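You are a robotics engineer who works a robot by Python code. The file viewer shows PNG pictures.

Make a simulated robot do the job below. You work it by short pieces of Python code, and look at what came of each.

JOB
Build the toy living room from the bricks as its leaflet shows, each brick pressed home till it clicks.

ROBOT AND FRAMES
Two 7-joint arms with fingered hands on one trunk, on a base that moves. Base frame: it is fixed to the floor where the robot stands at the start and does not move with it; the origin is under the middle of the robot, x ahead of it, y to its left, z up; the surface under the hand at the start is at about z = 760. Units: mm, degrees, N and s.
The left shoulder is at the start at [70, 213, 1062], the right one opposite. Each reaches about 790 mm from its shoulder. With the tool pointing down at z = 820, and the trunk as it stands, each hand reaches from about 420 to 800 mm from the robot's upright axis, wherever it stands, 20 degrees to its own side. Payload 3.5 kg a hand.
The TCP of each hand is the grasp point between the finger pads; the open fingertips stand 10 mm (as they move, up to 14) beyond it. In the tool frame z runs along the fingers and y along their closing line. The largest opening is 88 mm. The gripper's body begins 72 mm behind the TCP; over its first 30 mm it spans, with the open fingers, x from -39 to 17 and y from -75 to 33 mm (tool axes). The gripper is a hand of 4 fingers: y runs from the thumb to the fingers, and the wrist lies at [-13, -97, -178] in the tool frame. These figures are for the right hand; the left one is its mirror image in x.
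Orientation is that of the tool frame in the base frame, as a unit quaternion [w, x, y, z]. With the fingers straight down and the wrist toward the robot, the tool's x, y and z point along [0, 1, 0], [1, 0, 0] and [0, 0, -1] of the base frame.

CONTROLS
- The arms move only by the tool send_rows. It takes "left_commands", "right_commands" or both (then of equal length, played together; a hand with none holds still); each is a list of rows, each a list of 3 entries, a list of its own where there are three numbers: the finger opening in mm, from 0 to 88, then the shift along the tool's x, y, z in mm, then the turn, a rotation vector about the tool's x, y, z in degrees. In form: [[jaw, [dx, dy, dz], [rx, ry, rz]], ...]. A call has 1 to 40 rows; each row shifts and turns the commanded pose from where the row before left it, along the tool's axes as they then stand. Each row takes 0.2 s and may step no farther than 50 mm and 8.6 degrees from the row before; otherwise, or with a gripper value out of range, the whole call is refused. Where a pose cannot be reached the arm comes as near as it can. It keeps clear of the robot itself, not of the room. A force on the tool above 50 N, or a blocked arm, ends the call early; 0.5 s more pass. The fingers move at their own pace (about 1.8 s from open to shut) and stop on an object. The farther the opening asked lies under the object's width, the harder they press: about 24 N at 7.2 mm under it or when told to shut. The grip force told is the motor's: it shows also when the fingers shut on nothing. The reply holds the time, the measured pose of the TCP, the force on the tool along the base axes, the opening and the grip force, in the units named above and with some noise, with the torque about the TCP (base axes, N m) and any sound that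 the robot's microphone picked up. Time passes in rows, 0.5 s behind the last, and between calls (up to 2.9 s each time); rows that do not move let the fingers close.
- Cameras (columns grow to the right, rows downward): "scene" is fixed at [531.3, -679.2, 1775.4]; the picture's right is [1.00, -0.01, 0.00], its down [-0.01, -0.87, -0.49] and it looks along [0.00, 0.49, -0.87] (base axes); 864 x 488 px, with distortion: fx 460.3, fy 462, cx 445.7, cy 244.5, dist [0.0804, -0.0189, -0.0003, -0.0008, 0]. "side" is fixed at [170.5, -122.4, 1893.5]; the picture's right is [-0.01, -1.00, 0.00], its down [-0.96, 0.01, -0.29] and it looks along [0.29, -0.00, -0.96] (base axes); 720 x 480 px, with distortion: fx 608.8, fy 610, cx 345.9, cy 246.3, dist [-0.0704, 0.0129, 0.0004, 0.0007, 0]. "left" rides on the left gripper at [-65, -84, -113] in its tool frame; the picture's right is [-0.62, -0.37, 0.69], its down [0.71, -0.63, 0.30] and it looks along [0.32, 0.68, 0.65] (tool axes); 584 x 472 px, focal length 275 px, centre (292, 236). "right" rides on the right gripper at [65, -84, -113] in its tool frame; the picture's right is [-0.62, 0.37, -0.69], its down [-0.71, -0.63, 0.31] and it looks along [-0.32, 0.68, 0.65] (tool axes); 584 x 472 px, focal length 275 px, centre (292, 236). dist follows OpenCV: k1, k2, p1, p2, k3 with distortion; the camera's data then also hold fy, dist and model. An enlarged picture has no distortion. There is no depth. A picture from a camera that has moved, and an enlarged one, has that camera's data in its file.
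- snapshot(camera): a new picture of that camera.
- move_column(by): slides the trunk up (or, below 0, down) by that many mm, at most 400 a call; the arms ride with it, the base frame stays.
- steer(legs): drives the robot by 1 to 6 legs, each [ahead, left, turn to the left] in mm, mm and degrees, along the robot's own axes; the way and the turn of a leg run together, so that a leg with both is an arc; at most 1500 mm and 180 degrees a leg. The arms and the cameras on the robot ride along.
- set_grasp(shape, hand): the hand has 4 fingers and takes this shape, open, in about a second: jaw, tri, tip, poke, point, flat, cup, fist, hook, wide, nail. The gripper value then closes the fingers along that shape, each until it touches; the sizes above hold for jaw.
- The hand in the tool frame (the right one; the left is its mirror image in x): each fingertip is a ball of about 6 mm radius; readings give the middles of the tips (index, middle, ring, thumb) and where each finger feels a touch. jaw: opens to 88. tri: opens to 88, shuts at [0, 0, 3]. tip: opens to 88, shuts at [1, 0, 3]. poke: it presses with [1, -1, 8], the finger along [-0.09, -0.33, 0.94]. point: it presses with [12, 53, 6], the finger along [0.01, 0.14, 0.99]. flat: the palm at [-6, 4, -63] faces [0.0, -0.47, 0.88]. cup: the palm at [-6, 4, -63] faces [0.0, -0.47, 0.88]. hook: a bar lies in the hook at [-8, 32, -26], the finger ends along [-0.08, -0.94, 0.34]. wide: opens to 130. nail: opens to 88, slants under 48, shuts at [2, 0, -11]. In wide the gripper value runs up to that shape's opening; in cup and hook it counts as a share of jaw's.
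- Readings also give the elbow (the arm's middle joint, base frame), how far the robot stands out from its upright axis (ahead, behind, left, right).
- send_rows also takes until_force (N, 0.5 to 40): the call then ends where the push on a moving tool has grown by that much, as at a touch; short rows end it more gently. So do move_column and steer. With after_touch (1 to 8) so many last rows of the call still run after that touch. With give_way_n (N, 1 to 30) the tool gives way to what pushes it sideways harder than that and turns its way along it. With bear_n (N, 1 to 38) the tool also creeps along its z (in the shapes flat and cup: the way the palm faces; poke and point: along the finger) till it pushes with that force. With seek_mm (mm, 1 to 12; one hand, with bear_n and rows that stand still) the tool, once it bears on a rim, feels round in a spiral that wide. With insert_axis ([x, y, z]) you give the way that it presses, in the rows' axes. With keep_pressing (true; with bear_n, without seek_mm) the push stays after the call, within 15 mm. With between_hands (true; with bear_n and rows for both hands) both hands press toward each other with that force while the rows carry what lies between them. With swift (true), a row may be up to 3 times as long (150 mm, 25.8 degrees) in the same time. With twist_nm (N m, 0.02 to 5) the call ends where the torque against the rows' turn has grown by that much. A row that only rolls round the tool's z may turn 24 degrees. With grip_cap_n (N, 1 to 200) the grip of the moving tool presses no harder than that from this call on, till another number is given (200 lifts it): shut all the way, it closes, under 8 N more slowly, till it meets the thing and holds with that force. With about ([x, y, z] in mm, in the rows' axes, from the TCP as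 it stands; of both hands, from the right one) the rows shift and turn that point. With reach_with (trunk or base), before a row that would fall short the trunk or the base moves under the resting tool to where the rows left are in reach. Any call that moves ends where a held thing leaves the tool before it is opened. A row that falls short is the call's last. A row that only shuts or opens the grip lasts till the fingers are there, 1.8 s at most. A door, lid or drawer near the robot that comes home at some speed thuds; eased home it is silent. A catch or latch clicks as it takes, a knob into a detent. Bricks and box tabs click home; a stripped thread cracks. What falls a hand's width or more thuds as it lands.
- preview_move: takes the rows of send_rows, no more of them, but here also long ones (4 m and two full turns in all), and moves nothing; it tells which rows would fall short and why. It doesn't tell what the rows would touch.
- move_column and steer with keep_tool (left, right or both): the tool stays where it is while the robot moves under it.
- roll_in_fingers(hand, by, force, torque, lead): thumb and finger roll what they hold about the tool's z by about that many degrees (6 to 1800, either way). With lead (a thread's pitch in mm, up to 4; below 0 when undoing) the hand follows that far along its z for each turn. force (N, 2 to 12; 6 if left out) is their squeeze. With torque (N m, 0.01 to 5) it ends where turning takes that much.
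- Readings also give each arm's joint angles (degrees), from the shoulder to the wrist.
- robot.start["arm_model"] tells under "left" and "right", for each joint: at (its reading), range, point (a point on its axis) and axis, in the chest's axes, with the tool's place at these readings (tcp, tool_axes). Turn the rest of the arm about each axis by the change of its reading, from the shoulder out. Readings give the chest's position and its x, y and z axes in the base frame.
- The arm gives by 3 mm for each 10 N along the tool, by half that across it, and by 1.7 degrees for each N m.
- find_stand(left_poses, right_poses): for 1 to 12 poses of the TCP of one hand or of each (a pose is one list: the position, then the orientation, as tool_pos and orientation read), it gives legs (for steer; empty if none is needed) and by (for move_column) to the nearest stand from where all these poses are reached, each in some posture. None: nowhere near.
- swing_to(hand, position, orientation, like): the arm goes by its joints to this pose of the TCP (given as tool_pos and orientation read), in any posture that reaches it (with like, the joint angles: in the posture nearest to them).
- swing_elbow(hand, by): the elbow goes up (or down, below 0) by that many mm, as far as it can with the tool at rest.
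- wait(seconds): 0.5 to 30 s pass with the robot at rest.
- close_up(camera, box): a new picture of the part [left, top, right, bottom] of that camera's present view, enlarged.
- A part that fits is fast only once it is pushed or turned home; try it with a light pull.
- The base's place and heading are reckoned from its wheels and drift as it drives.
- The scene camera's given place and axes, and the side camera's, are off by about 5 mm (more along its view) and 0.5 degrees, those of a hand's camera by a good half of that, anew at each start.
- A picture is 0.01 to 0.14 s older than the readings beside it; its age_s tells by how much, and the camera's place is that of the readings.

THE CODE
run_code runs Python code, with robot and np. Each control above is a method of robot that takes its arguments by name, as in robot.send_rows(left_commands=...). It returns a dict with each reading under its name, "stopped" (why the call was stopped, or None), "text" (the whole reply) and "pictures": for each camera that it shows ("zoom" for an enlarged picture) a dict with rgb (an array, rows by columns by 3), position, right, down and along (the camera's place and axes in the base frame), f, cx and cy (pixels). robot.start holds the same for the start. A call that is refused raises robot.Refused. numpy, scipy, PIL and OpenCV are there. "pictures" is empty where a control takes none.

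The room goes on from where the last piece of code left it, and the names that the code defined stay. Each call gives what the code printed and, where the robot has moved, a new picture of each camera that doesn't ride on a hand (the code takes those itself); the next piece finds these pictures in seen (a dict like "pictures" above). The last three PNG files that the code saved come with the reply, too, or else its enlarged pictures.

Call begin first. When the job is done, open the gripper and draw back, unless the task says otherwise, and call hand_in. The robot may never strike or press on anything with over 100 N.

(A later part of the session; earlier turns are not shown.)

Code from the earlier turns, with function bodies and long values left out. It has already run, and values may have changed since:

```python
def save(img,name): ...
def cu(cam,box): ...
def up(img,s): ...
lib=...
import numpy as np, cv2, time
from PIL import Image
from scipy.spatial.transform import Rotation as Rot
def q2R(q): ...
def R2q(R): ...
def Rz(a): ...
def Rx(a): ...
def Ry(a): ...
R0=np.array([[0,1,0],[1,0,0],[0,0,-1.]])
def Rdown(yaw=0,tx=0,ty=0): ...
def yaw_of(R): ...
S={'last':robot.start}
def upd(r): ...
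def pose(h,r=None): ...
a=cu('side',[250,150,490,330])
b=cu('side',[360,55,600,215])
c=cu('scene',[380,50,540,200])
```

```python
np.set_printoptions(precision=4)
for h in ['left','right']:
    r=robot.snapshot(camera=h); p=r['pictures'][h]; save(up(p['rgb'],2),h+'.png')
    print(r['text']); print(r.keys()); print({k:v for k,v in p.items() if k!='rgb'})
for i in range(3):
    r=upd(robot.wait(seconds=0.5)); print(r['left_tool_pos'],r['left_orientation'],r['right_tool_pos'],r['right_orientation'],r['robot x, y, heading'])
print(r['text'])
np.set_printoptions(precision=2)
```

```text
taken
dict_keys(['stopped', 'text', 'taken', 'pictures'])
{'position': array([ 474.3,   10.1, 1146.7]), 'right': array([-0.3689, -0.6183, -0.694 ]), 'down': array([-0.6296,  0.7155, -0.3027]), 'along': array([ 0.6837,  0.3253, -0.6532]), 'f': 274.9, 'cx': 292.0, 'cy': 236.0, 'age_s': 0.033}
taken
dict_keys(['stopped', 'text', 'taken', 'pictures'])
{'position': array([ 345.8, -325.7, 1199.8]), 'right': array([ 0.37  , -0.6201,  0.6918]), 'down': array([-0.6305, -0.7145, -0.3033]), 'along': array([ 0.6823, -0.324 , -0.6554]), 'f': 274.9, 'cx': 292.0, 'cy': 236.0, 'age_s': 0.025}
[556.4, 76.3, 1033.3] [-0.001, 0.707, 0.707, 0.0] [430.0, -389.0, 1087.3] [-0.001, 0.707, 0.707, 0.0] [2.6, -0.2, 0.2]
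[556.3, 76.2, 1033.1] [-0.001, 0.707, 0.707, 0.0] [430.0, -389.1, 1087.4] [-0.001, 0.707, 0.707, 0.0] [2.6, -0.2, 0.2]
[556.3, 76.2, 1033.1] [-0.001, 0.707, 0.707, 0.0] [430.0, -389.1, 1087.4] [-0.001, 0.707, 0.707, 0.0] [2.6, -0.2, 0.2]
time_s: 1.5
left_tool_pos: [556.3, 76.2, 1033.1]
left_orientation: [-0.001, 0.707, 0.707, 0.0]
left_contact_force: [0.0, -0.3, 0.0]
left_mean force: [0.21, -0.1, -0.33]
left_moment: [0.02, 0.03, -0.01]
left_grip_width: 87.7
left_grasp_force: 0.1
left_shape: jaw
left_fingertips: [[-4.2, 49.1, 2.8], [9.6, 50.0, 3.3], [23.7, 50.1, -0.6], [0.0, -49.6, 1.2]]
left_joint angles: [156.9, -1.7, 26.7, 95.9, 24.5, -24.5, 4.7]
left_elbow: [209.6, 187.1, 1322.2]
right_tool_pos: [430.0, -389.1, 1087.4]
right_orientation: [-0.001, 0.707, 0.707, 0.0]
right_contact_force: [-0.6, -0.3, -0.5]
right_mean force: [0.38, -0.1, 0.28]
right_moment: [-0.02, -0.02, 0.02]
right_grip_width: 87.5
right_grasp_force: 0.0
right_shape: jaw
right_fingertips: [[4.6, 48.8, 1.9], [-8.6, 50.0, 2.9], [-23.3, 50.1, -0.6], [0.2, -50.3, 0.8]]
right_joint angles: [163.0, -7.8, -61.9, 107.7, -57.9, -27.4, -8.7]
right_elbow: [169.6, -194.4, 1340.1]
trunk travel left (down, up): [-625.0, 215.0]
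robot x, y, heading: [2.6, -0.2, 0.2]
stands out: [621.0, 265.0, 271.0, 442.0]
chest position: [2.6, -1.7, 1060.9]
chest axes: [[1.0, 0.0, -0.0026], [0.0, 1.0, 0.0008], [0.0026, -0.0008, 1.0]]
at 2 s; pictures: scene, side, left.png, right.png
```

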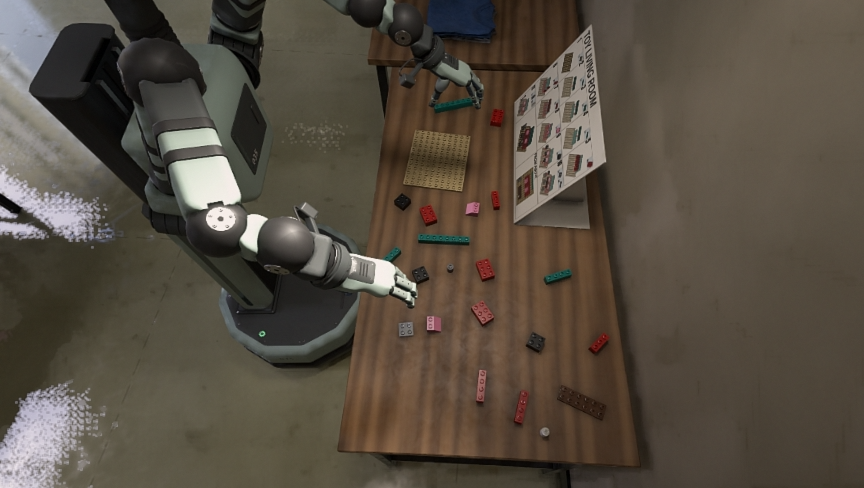

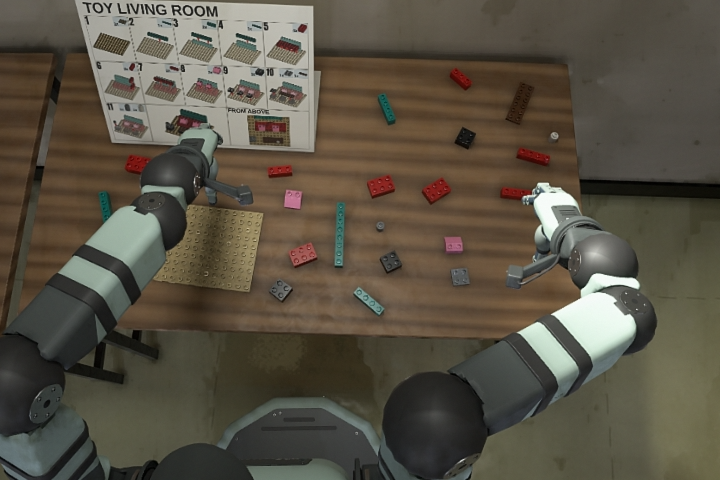

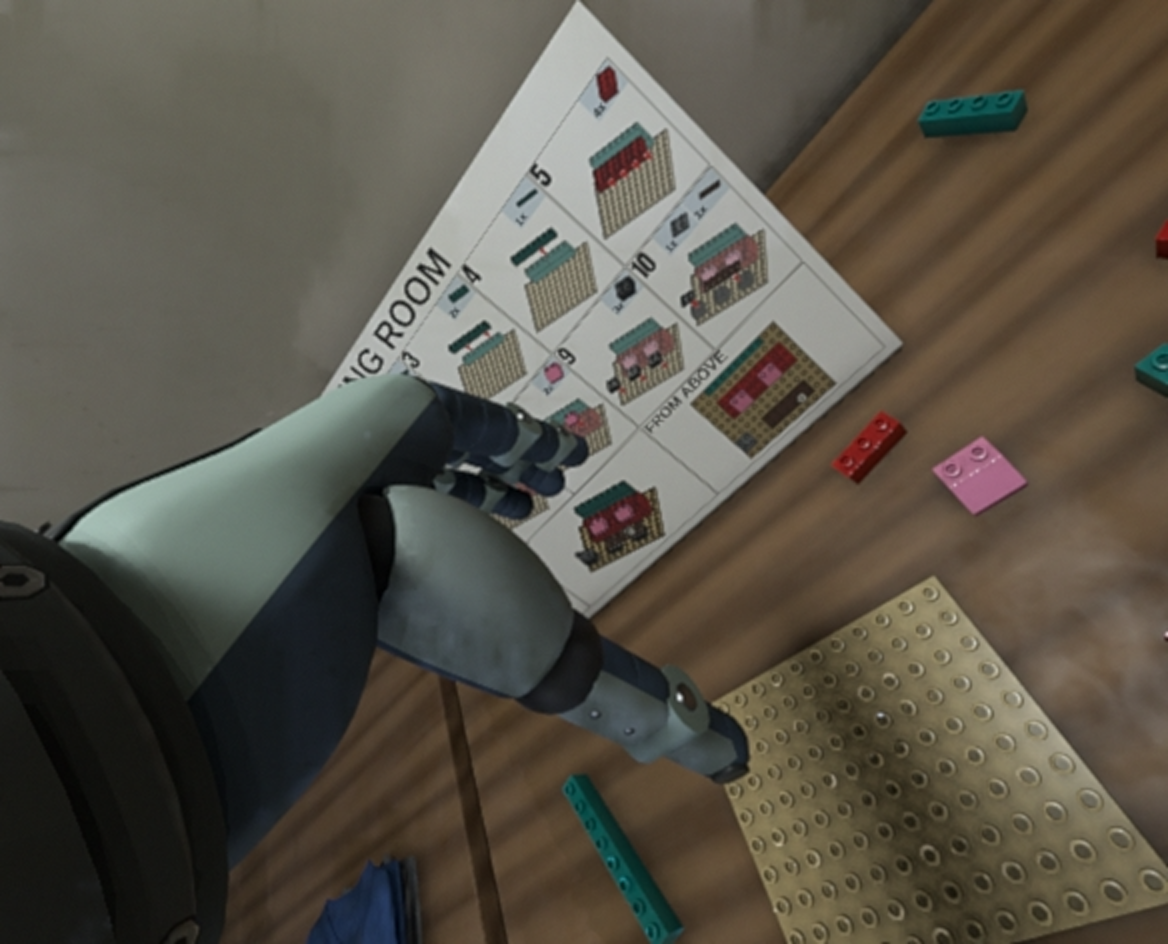

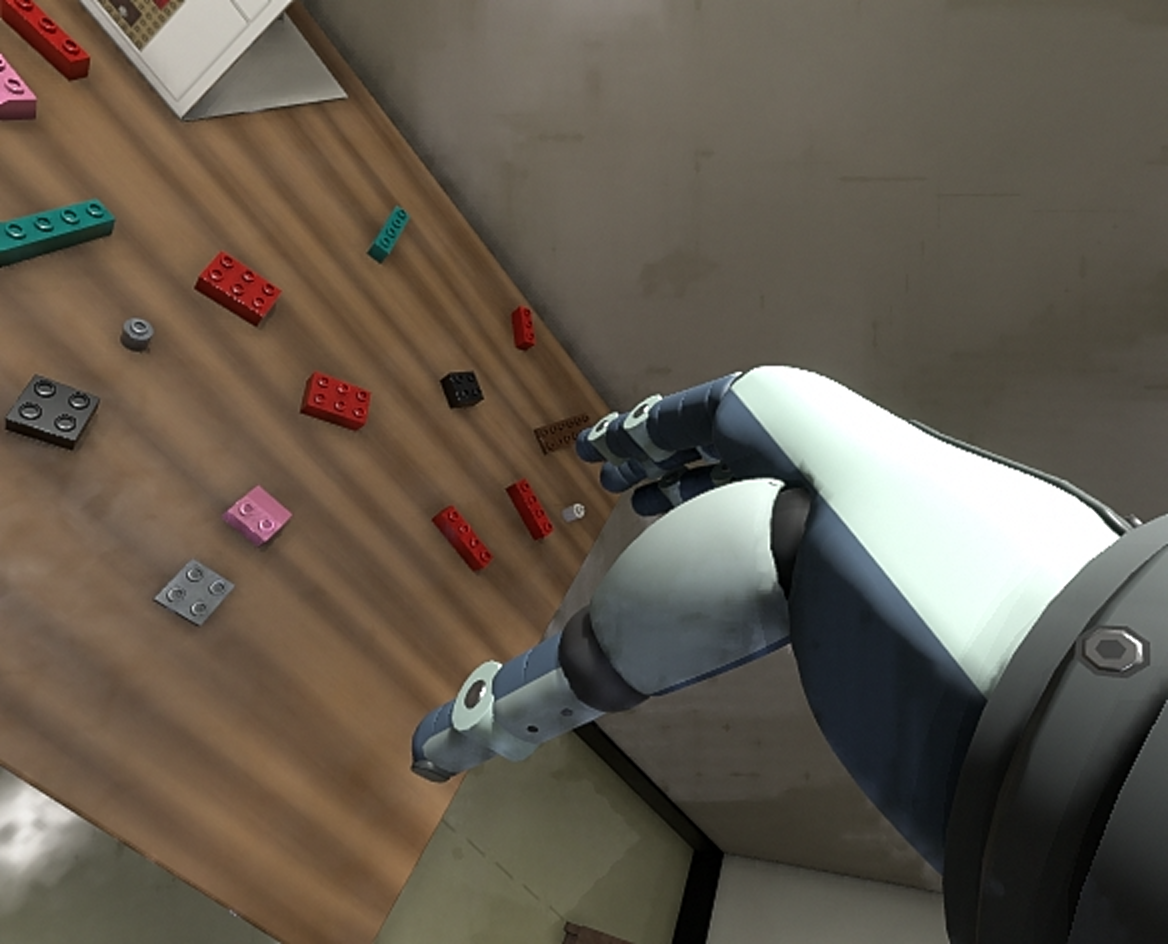

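```python
lib1 = r'''
def camR(p): return np.array([p['right'],p['down'],p['along']],float)
def proj(p,X):
    X=np.asarray(X,float); c=(X-p['position'])@camR(p).T
    x=c[...,0]/c[...,2]; y=c[...,1]/c[...,2]
    if p.get('dist') is not None:
        k1,k2,p1,p2,k3=p['dist']; r2=x*x+y*y; g=1+k1*r2+k2*r2*r2+k3*r2**3
        x,y=x*g+2*p1*x*y+p2*(r2+2*x*x), y*g+p1*(r2+2*y*y)+2*p2*x*y
    return np.stack([p['f']*x+p['cx'],p.get('fy',p['f'])*y+p['cy']],-1)
def ray(p,uv):
    uv=np.asarray(uv,float)
    x0=(uv[...,0]-p['cx'])/p['f']; y0=(uv[...,1]-p['cy'])/p.get('fy',p['f']); x,y=x0,y0
    if p.get('dist') is not None:
        k1,k2,p1,p2,k3=p['dist']
        for i in range(15):
            r2=x*x+y*y; g=1+k1*r2+k2*r2*r2+k3*r2**3
            x,y=(x0-(2*p1*x*y+p2*(r2+2*x*x)))/g,(y0-(p1*(r2+2*y*y)+2*p2*x*y))/g
    d=np.stack([x,y,np.ones_like(x)],-1)@camR(p)
    return d/np.linalg.norm(d,axis=-1,keepdims=True)
def onz(p,uv,z):
    d=ray(p,uv); t=(z-p['position'][2])/d[...,2]
    return p['position']+d*t[...,None]
def tri(obs):
    A=np.zeros((3,3)); b=np.zeros(3)
    for p,uv in obs:
        d=ray(p,uv); M=np.eye(3)-np.outer(d,d); A+=M; b+=M@p['position']
    return np.linalg.solve(A,b)
def snap(c): return robot.snapshot(camera=c)['pictures'][c]
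FULL={}
SIZE={'side':(720,480),'scene':(864,488),'left':(584,472),'right':(584,472)}
def zoomat(c,X,mag=6):
    p=snap(c); W,H=SIZE[c]; u,v=proj(p,X); w=W/mag; h=H/mag
    l=min(max(u-w/2,0),W-w); t=min(max(v-h/2,0),H-h)
    return cu(c,[round(l),round(t),round(l)+round(w),round(t)+round(h)])
def rows_between(p0,Ra,p1,Rb,jaw,step=30,astep=6,n=None):
    p0=np.asarray(p0,float); p1=np.asarray(p1,float)
    rv=Rot.from_matrix(Ra.T@Rb).as_rotvec(degrees=True)
    if n is None: n=max(1,int(np.ceil(max(np.linalg.norm(p1-p0)/step,np.linalg.norm(rv)/astep))))
    rows=[]; R=Ra.copy(); dR=Rot.from_rotvec(rv/n,degrees=True).as_matrix()
    for i in range(n):
        d=R.T@((p1-p0)/n); rows.append([float(jaw),[float(v) for v in d],[float(v) for v in rv/n]]); R=R@dR
    return rows
JAW={'left':88,'right':88}
def send(h,rows,**kw):
    r=upd(robot.send_rows(**{h+'_commands':rows},**kw)); JAW[h]=rows[-1][0]; return r
def still(jaw,n=1): return [[float(jaw),[0,0,0],[0,0,0]] for i in range(n)]
def brief(h,r=None):
    r=r or S['last']; p,R=pose(h,r)
    e=Rot.from_matrix(R0.T@Rz(-yaw_of(R))@R).as_rotvec(degrees=True)
    extra=[l for l in r['text'].split('\n') if not any(l.startswith(k) for k in ('time_s','left_','right_','trunk travel','robot x','stands out','chest '))]
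    print(h,p,'yaw %.2f'%yaw_of(R),'tilt',e[:2],'F',r.get(h+'_mean force',r[h+'_contact_force']),'w',r[h+'_grip_width'],'gf',r[h+'_grasp_force'],'stop:',r['stopped'],extra if extra else '')
'''
open('lib1.py','w').write(lib1); exec(lib1)
sd=seen['side']; sc=seen['scene']
print('leaflet br',tri([(sd,(314,152)),(sc,(515,222))]))
print('leaflet tr',tri([(sd,(314,7)),(sc,(605,162))]))
print('leaflet bl',tri([(sd,(111,143)),(sc,(515,101))]))
print('plate far right',tri([(sd,(264,213)),(sc,(461,191))]), 'near right',tri([(sd,(250,291)),(sc,(404,185))]))
print('table corners',tri([(sd,(568,64)),(sc,(640,466))]), onz(sc,np.array([(338,450),(391,70),(580,72)]),760))
print(robot.preview_move(left_commands=[[88,[200,-100,0],[0,0,0]]])['text'])
```

```text
leaflet br [708.76 -65.26 782.61]
leaflet tr [ 857.76  -77.98 1032.42]
leaflet bl [739.25 351.07 781.66]
plate far right [576.23  29.96 786.79] near right [424.71  53.75 780.73]
table corners [ 907.2  -609.66  778.38] [[ 317.34 -581.02  760.  ]
 [ 366.57  510.95  760.  ]
 [ 957.46  495.3   760.  ]]
every row is in reach
left fingertips at the last pose, as now bent (base frame): [[505.0, 271.0, 1032.0], [506.0, 285.0, 1031.0], [506.0, 299.0, 1034.0], [406.0, 276.0, 1033.0]]
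at 2 s; pictures: scene, side
```

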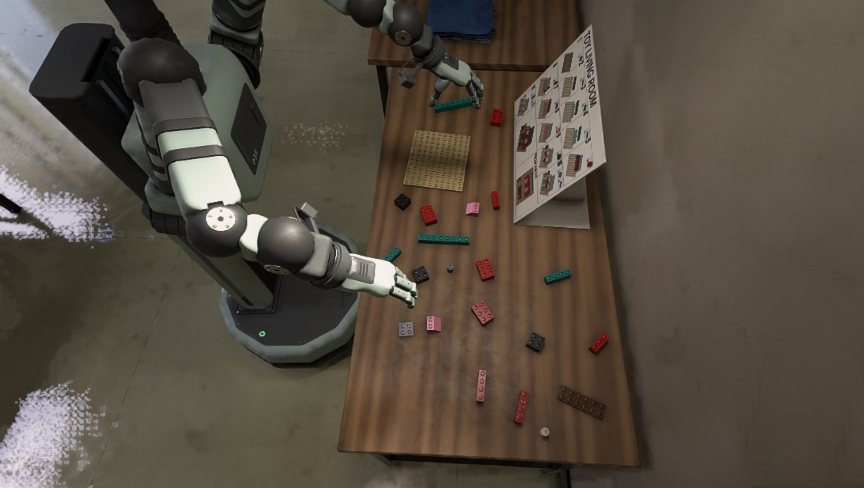

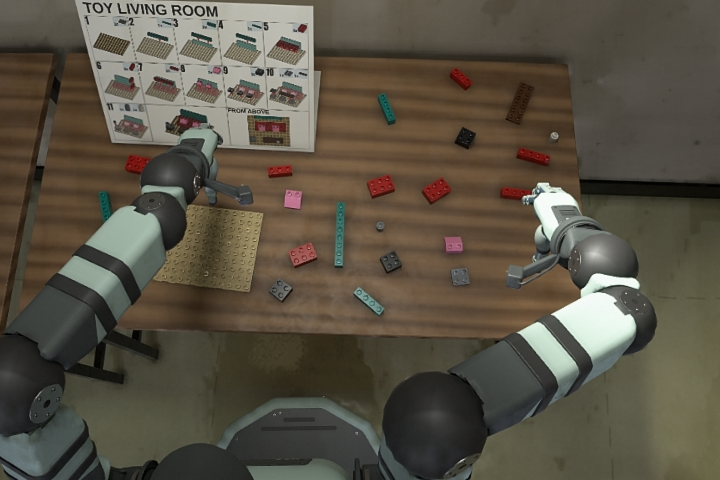

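```python
lib2=r'''
def move(h,p=None,R=None,jaw=None,step=30,astep=6,check=True,settle=1,**kw):
    p0,Ra=pose(h)
    p=p0 if p is None else np.asarray(p,float); R=Ra if R is None else R
    jaw=JAW[h] if jaw is None else jaw
    rows=rows_between(p0,Ra,p,R,jaw,step,astep)+still(jaw,settle)
    assert len(rows)<=40,len(rows)
    if check:
        t=robot.preview_move(**{h+'_commands':rows})['text']
        if not t.startswith('every row is in reach'): raise RuntimeError(t)
    return send(h,rows,**kw)
def prev(h,p,R):
    p0,Ra=pose(h)
    return robot.preview_move(**{h+'_commands':rows_between(p0,Ra,p,R,JAW[h],45,8)})['text']
'''
open('lib2.py','w').write(lib2); exec(lib2)
r=move('left',[480,440,1030],Rdown(0)); brief('left')
P=np.array([480,-200,1100.]); x=sd['position']-P; x/=np.linalg.norm(x)
y=np.array([1,0.3,0]); y=y-x*(y@x); y/=np.linalg.norm(y); Rp=np.stack([x,y,np.cross(x,y)],1); print(Rp)
print(prev('right',P,Rp))
```

```text
left [ 478.6  439.6 1030.5] yaw -0.16 tilt [-0.08 -0.24] F [-0.3, 0.3, 0.3] w 87.7 gf 0.0 stop: None ["left joints allow a turn about the tool's z of: [110.0, -160.0]"]
[[-0.36  0.89 -0.28]
 [ 0.09  0.33  0.94]
 [ 0.93  0.31 -0.2 ]]
every row is in reach
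right fingertips at the last pose, as now bent (base frame): [[520.0, -183.0, 1119.0], [526.0, -183.0, 1106.0], [532.0, -187.0, 1094.0], [434.0, -218.0, 1083.0]]
at 5 s; pictures: scene, side
```

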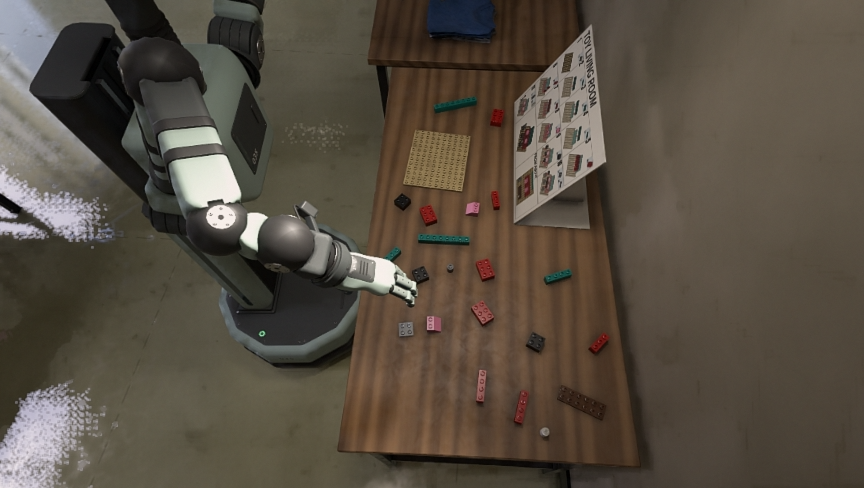

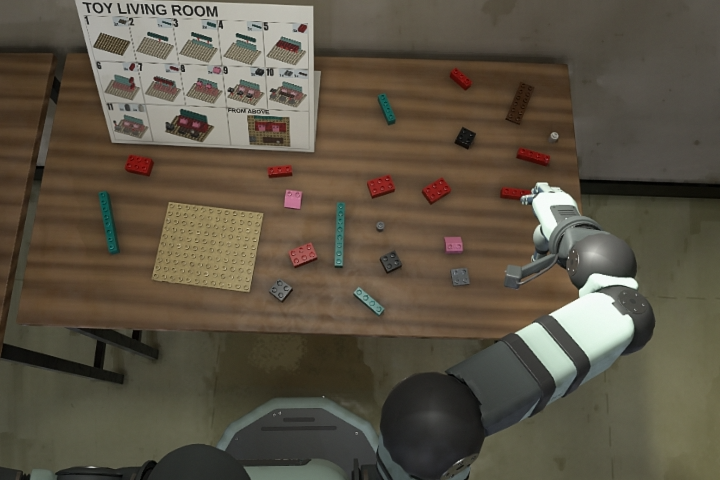

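```python
c=cu('side',[130,95,250,155]); save(up(c['rgb'],2),'c.png')
r=move('right',P,Rp); brief('right')
def profile(h='right',cam='side',s=5):
    p,R=pose(h); z=zoomat(cam,p-R[:,2]*40,4)
    ys=np.arange(-80,80,1/s); zs=np.arange(-110,20,1/s)
    Y,Z=np.meshgrid(ys,zs); X=p+Y[...,None]*R[:,1]+Z[...,None]*R[:,2]
    uv=proj(z,X).astype(np.float32)
    im=cv2.remap(z['rgb'],uv[...,0],uv[...,1],cv2.INTER_CUBIC)
    im=np.clip(im.astype(float)*1.3,0,255).astype(np.uint8)
    for t in S['last'][h+'_fingertips']:
        cv2.circle(im,(int((t[1]+80)*s),int((t[2]+110)*s)),6*s,(255,255,0),1)
    for y in range(-80,80,10):
        for zz in range(-110,20,10): cv2.circle(im,((y+80)*s,(zz+110)*s),1,(255,0,0),-1)
    cv2.drawMarker(im,(80*s,110*s),(255,0,0))
    cv2.putText(im,S['last'][h+'_shape']+' %.0f'%S['last'][h+'_grip_width'],(10,30),0,1,(255,255,255),2)
    return im
ims=[]
for j in [56,48,32,16]:
    r=send('right',still(j,4)); print(j,r['right_grip_width'],r['right_fingertips']); ims.append(profile())
save(np.vstack([np.hstack(ims[:2]),np.hstack(ims[2:])]),'a.png')
```

```text
right [ 480.2 -201.2 1099.1] yaw 20.49 tilt [-15.61  76.98] F [-0.2, 0.3, -0.5] w 87.5 gf 0.0 stop: None ["right joints allow a turn about the tool's z of: [140.0, -40.0]"]
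56 58.6 [[5.4, 32.6, 4.0], [-8.7, 34.1, 3.3], [-23.4, 35.1, -0.4], [0.5, -33.7, 3.1]]
48 47.0 [[4.7, 29.3, 2.8], [-8.9, 29.5, 2.6], [-23.2, 31.0, -0.1], [0.2, -29.9, 1.8]]
32 31.5 [[5.2, 21.8, 3.4], [-8.9, 21.9, 4.1], [-23.4, 22.0, 0.4], [-0.1, -21.7, 2.8]]
16 15.1 [[5.0, 13.0, 3.2], [-8.6, 13.9, 3.6], [-23.8, 14.8, -0.4], [0.1, -13.6, 3.2]]
at 17 s; pictures: scene, side, c.png, a.png
```

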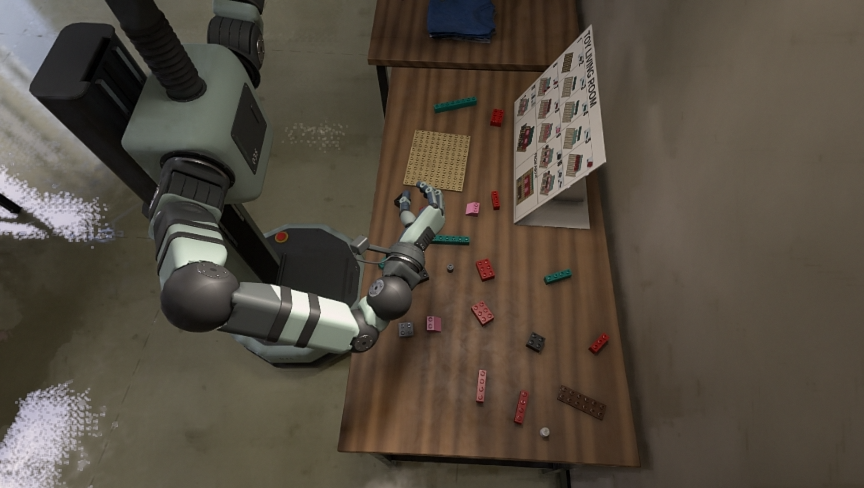

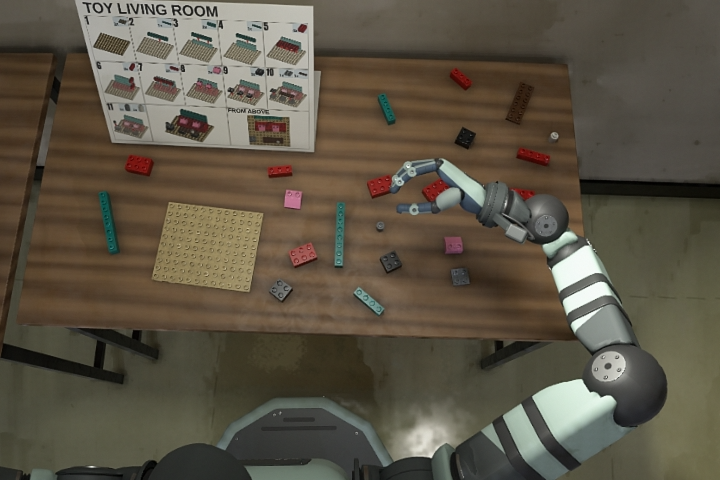

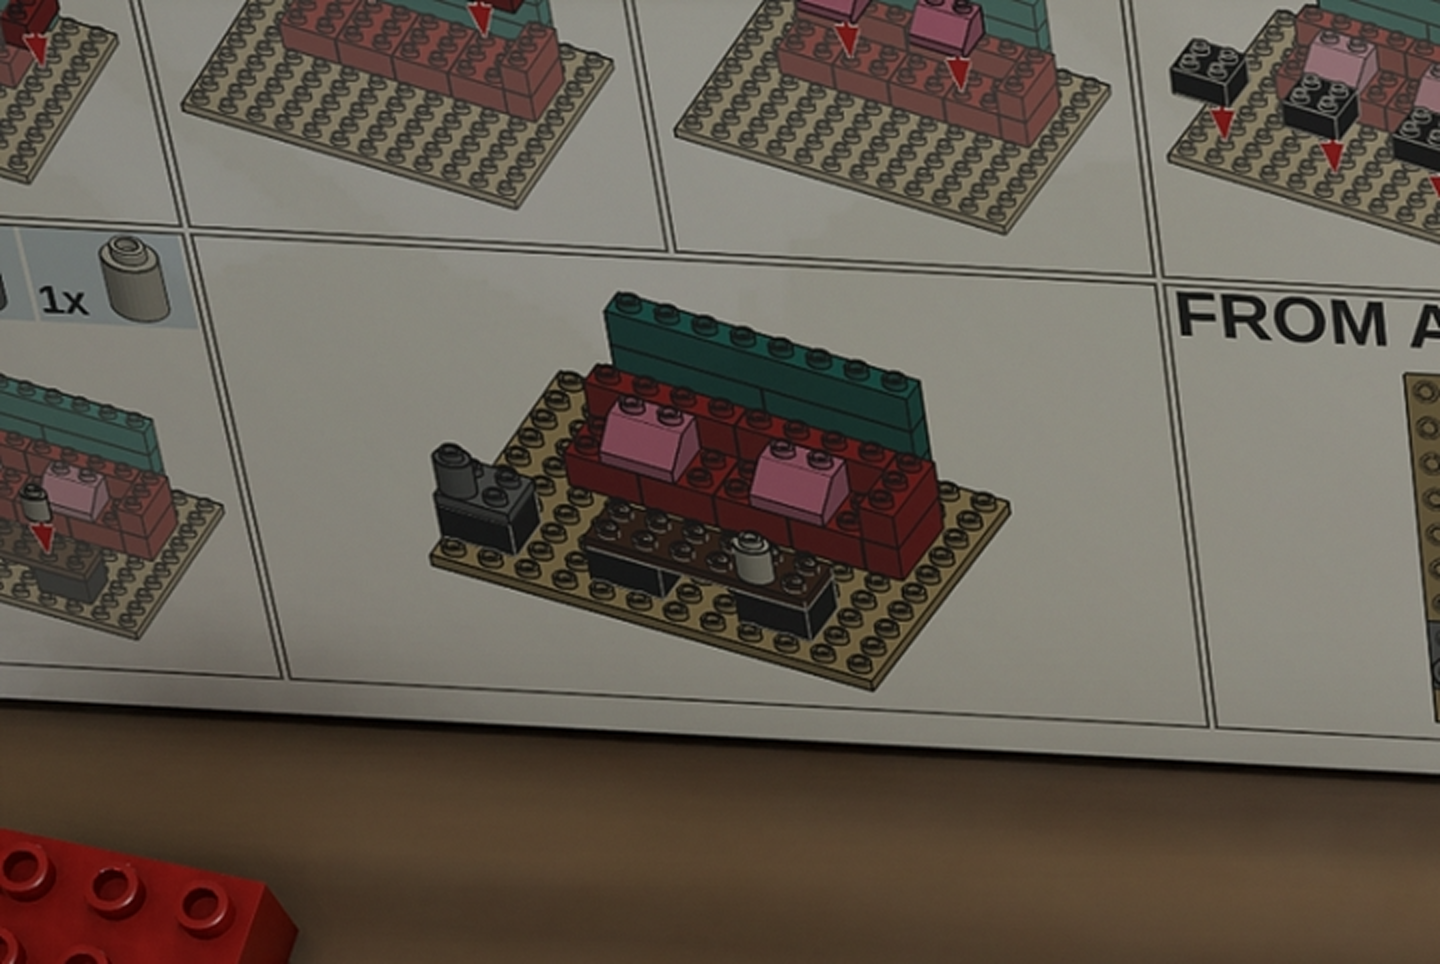

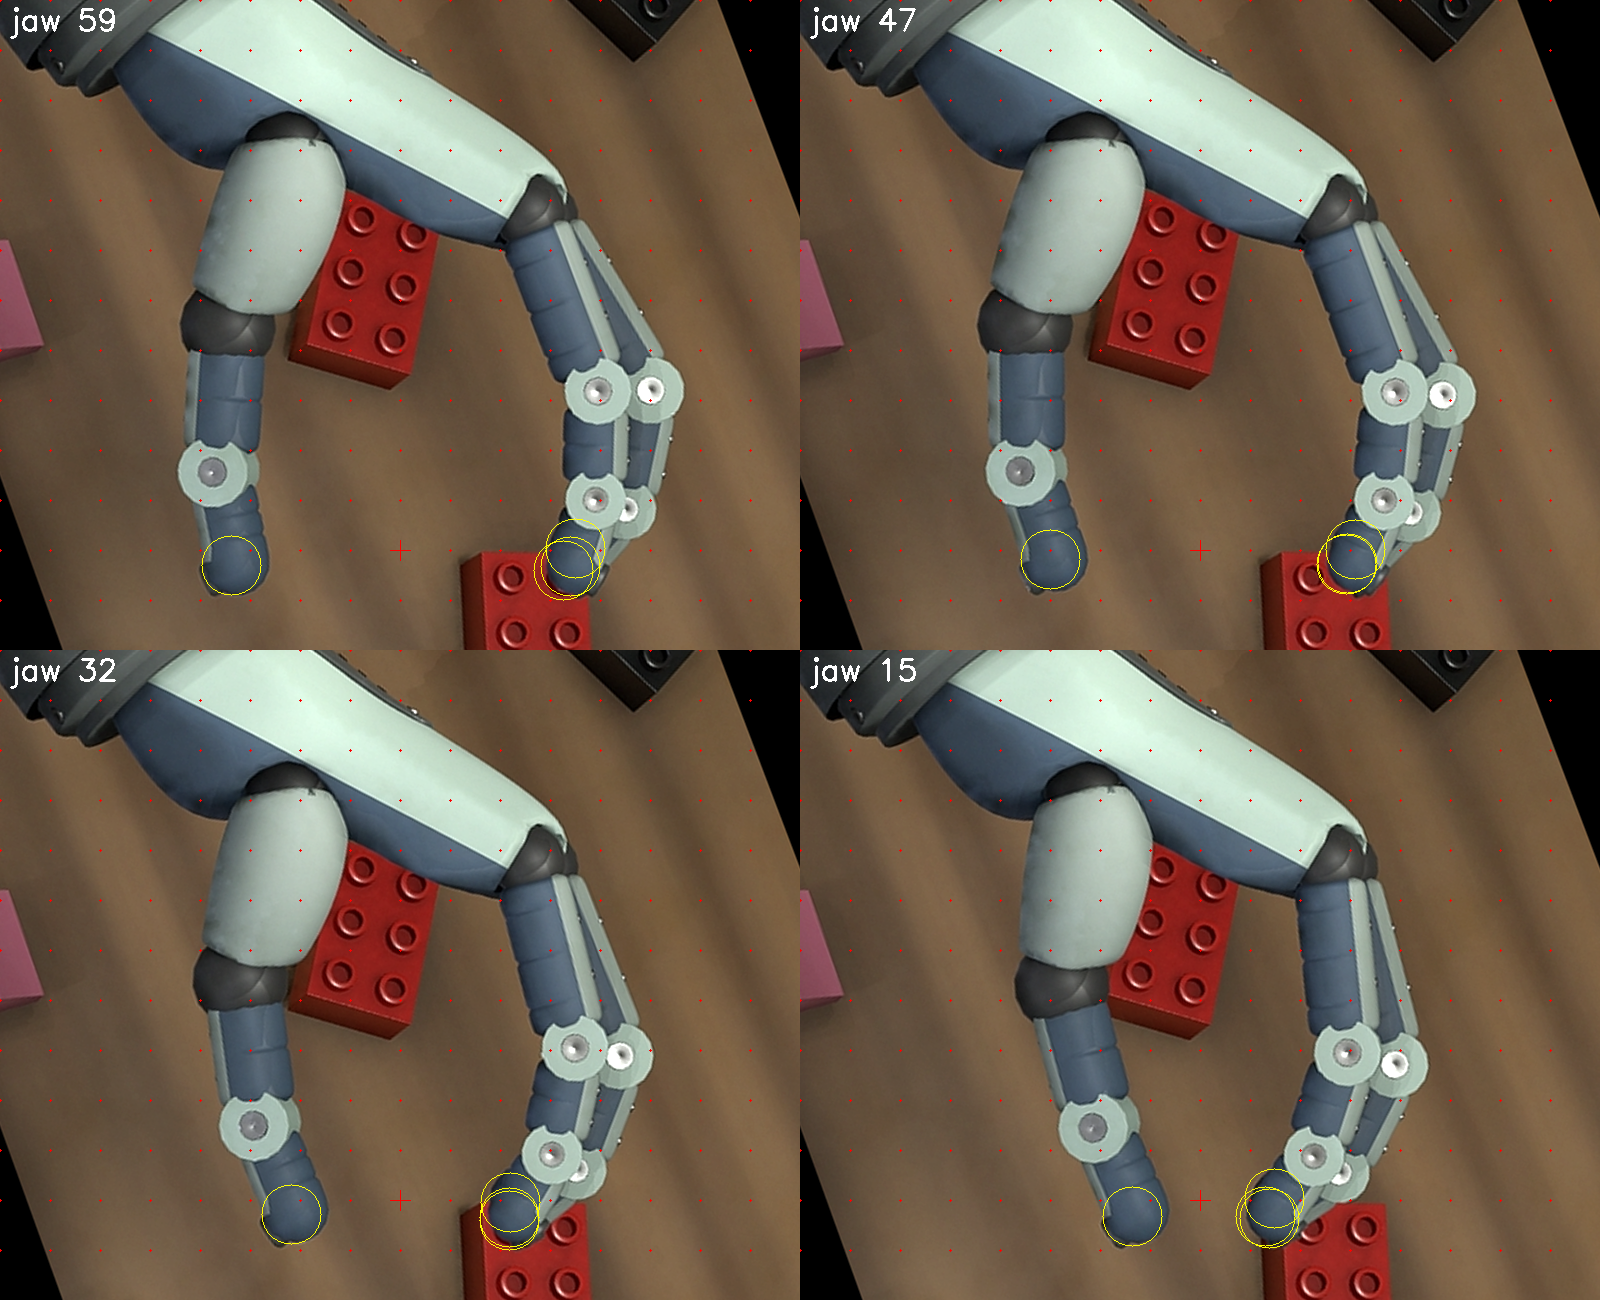

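```python
def shape(h,s):
    r=upd(robot.set_grasp(shape=s,hand=h)); JAW[h]=88; return r
for s,name in [('tip','a.png'),('nail','b.png')]:
    r=shape('right',s); ims=[]
    for j in ([48,32,16,0] if s=='tip' else [48,40,26,10]):
        r=send('right',still(j,6)); print(s,j,r['right_grip_width'],r['right_fingertips']); ims.append(profile())
    save(np.vstack([np.hstack(ims[:2]),np.hstack(ims[2:])]),name)
ims=[]
for s,j in [('poke',None),('point',None),('wide',48),('tri',48)]:
    r=shape('right',s)
    if j: r=send('right',still(j,8))
    print(s,j,r['right_grip_width'],r['right_fingertips']); ims.append(profile())
save(np.vstack([np.hstack(ims[:2]),np.hstack(ims[2:])]),'c.png')
```

```text
tip 48 47.8 [[0.0, 29.6, 2.6], [-6.2, -2.8, -38.8], [-20.9, -6.1, -45.8], [-0.1, -31.1, 2.0]]
tip 32 32.2 [[-0.1, 21.4, 2.8], [-8.0, -2.8, -39.9], [-20.9, -6.1, -45.8], [-0.6, -23.0, 2.6]]
tip 16 14.6 [[0.4, 12.7, 2.6], [-7.0, -2.9, -38.9], [-20.9, -6.1, -45.8], [0.4, -14.4, 3.0]]
tip 0 0.0 [[3.2, -6.7, -0.6], [-7.4, -3.0, -43.7], [-20.7, -5.4, -51.6], [-4.3, 5.0, -1.5]]
nail 48 47.8 [[0.3, 29.5, -10.0], [-7.7, -2.5, -40.2], [-20.7, -5.8, -45.8], [-0.2, -30.4, -10.8]]
nail 40 40.6 [[1.6, 25.6, -9.6], [-7.8, -2.9, -39.0], [-21.4, -6.4, -47.3], [0.5, -27.6, -12.2]]
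nail 26 25.9 [[1.0, 18.7, -10.5], [-7.1, -2.7, -40.7], [-20.2, -6.0, -46.2], [1.5, -20.2, -11.4]]
nail 10 9.6 [[2.9, 10.3, -10.0], [-7.5, -2.8, -38.9], [-21.0, -5.7, -46.9], [2.2, -12.5, -11.0]]
poke None 0.0 [[1.9, 1.8, 3.2], [-8.3, -2.3, -37.2], [-20.6, -6.0, -41.0], [10.9, 2.2, -31.5]]
point None 0.0 [[11.6, 50.5, 2.3], [-7.9, -6.7, -42.8], [-20.4, -8.9, -46.8], [15.3, 28.2, -23.1]]
wide 48 47.7 [[4.4, 29.4, 3.2], [-9.6, 28.8, 3.8], [-22.8, 29.8, 0.4], [0.0, -31.0, 2.1]]
tri 48 48.0 [[7.1, 29.0, 4.3], [-6.3, 29.9, 2.8], [-20.9, -6.0, -47.7], [0.3, -31.1, 3.5]]
at 48 s; pictures: scene, side, a.png, b.png, c.png
```

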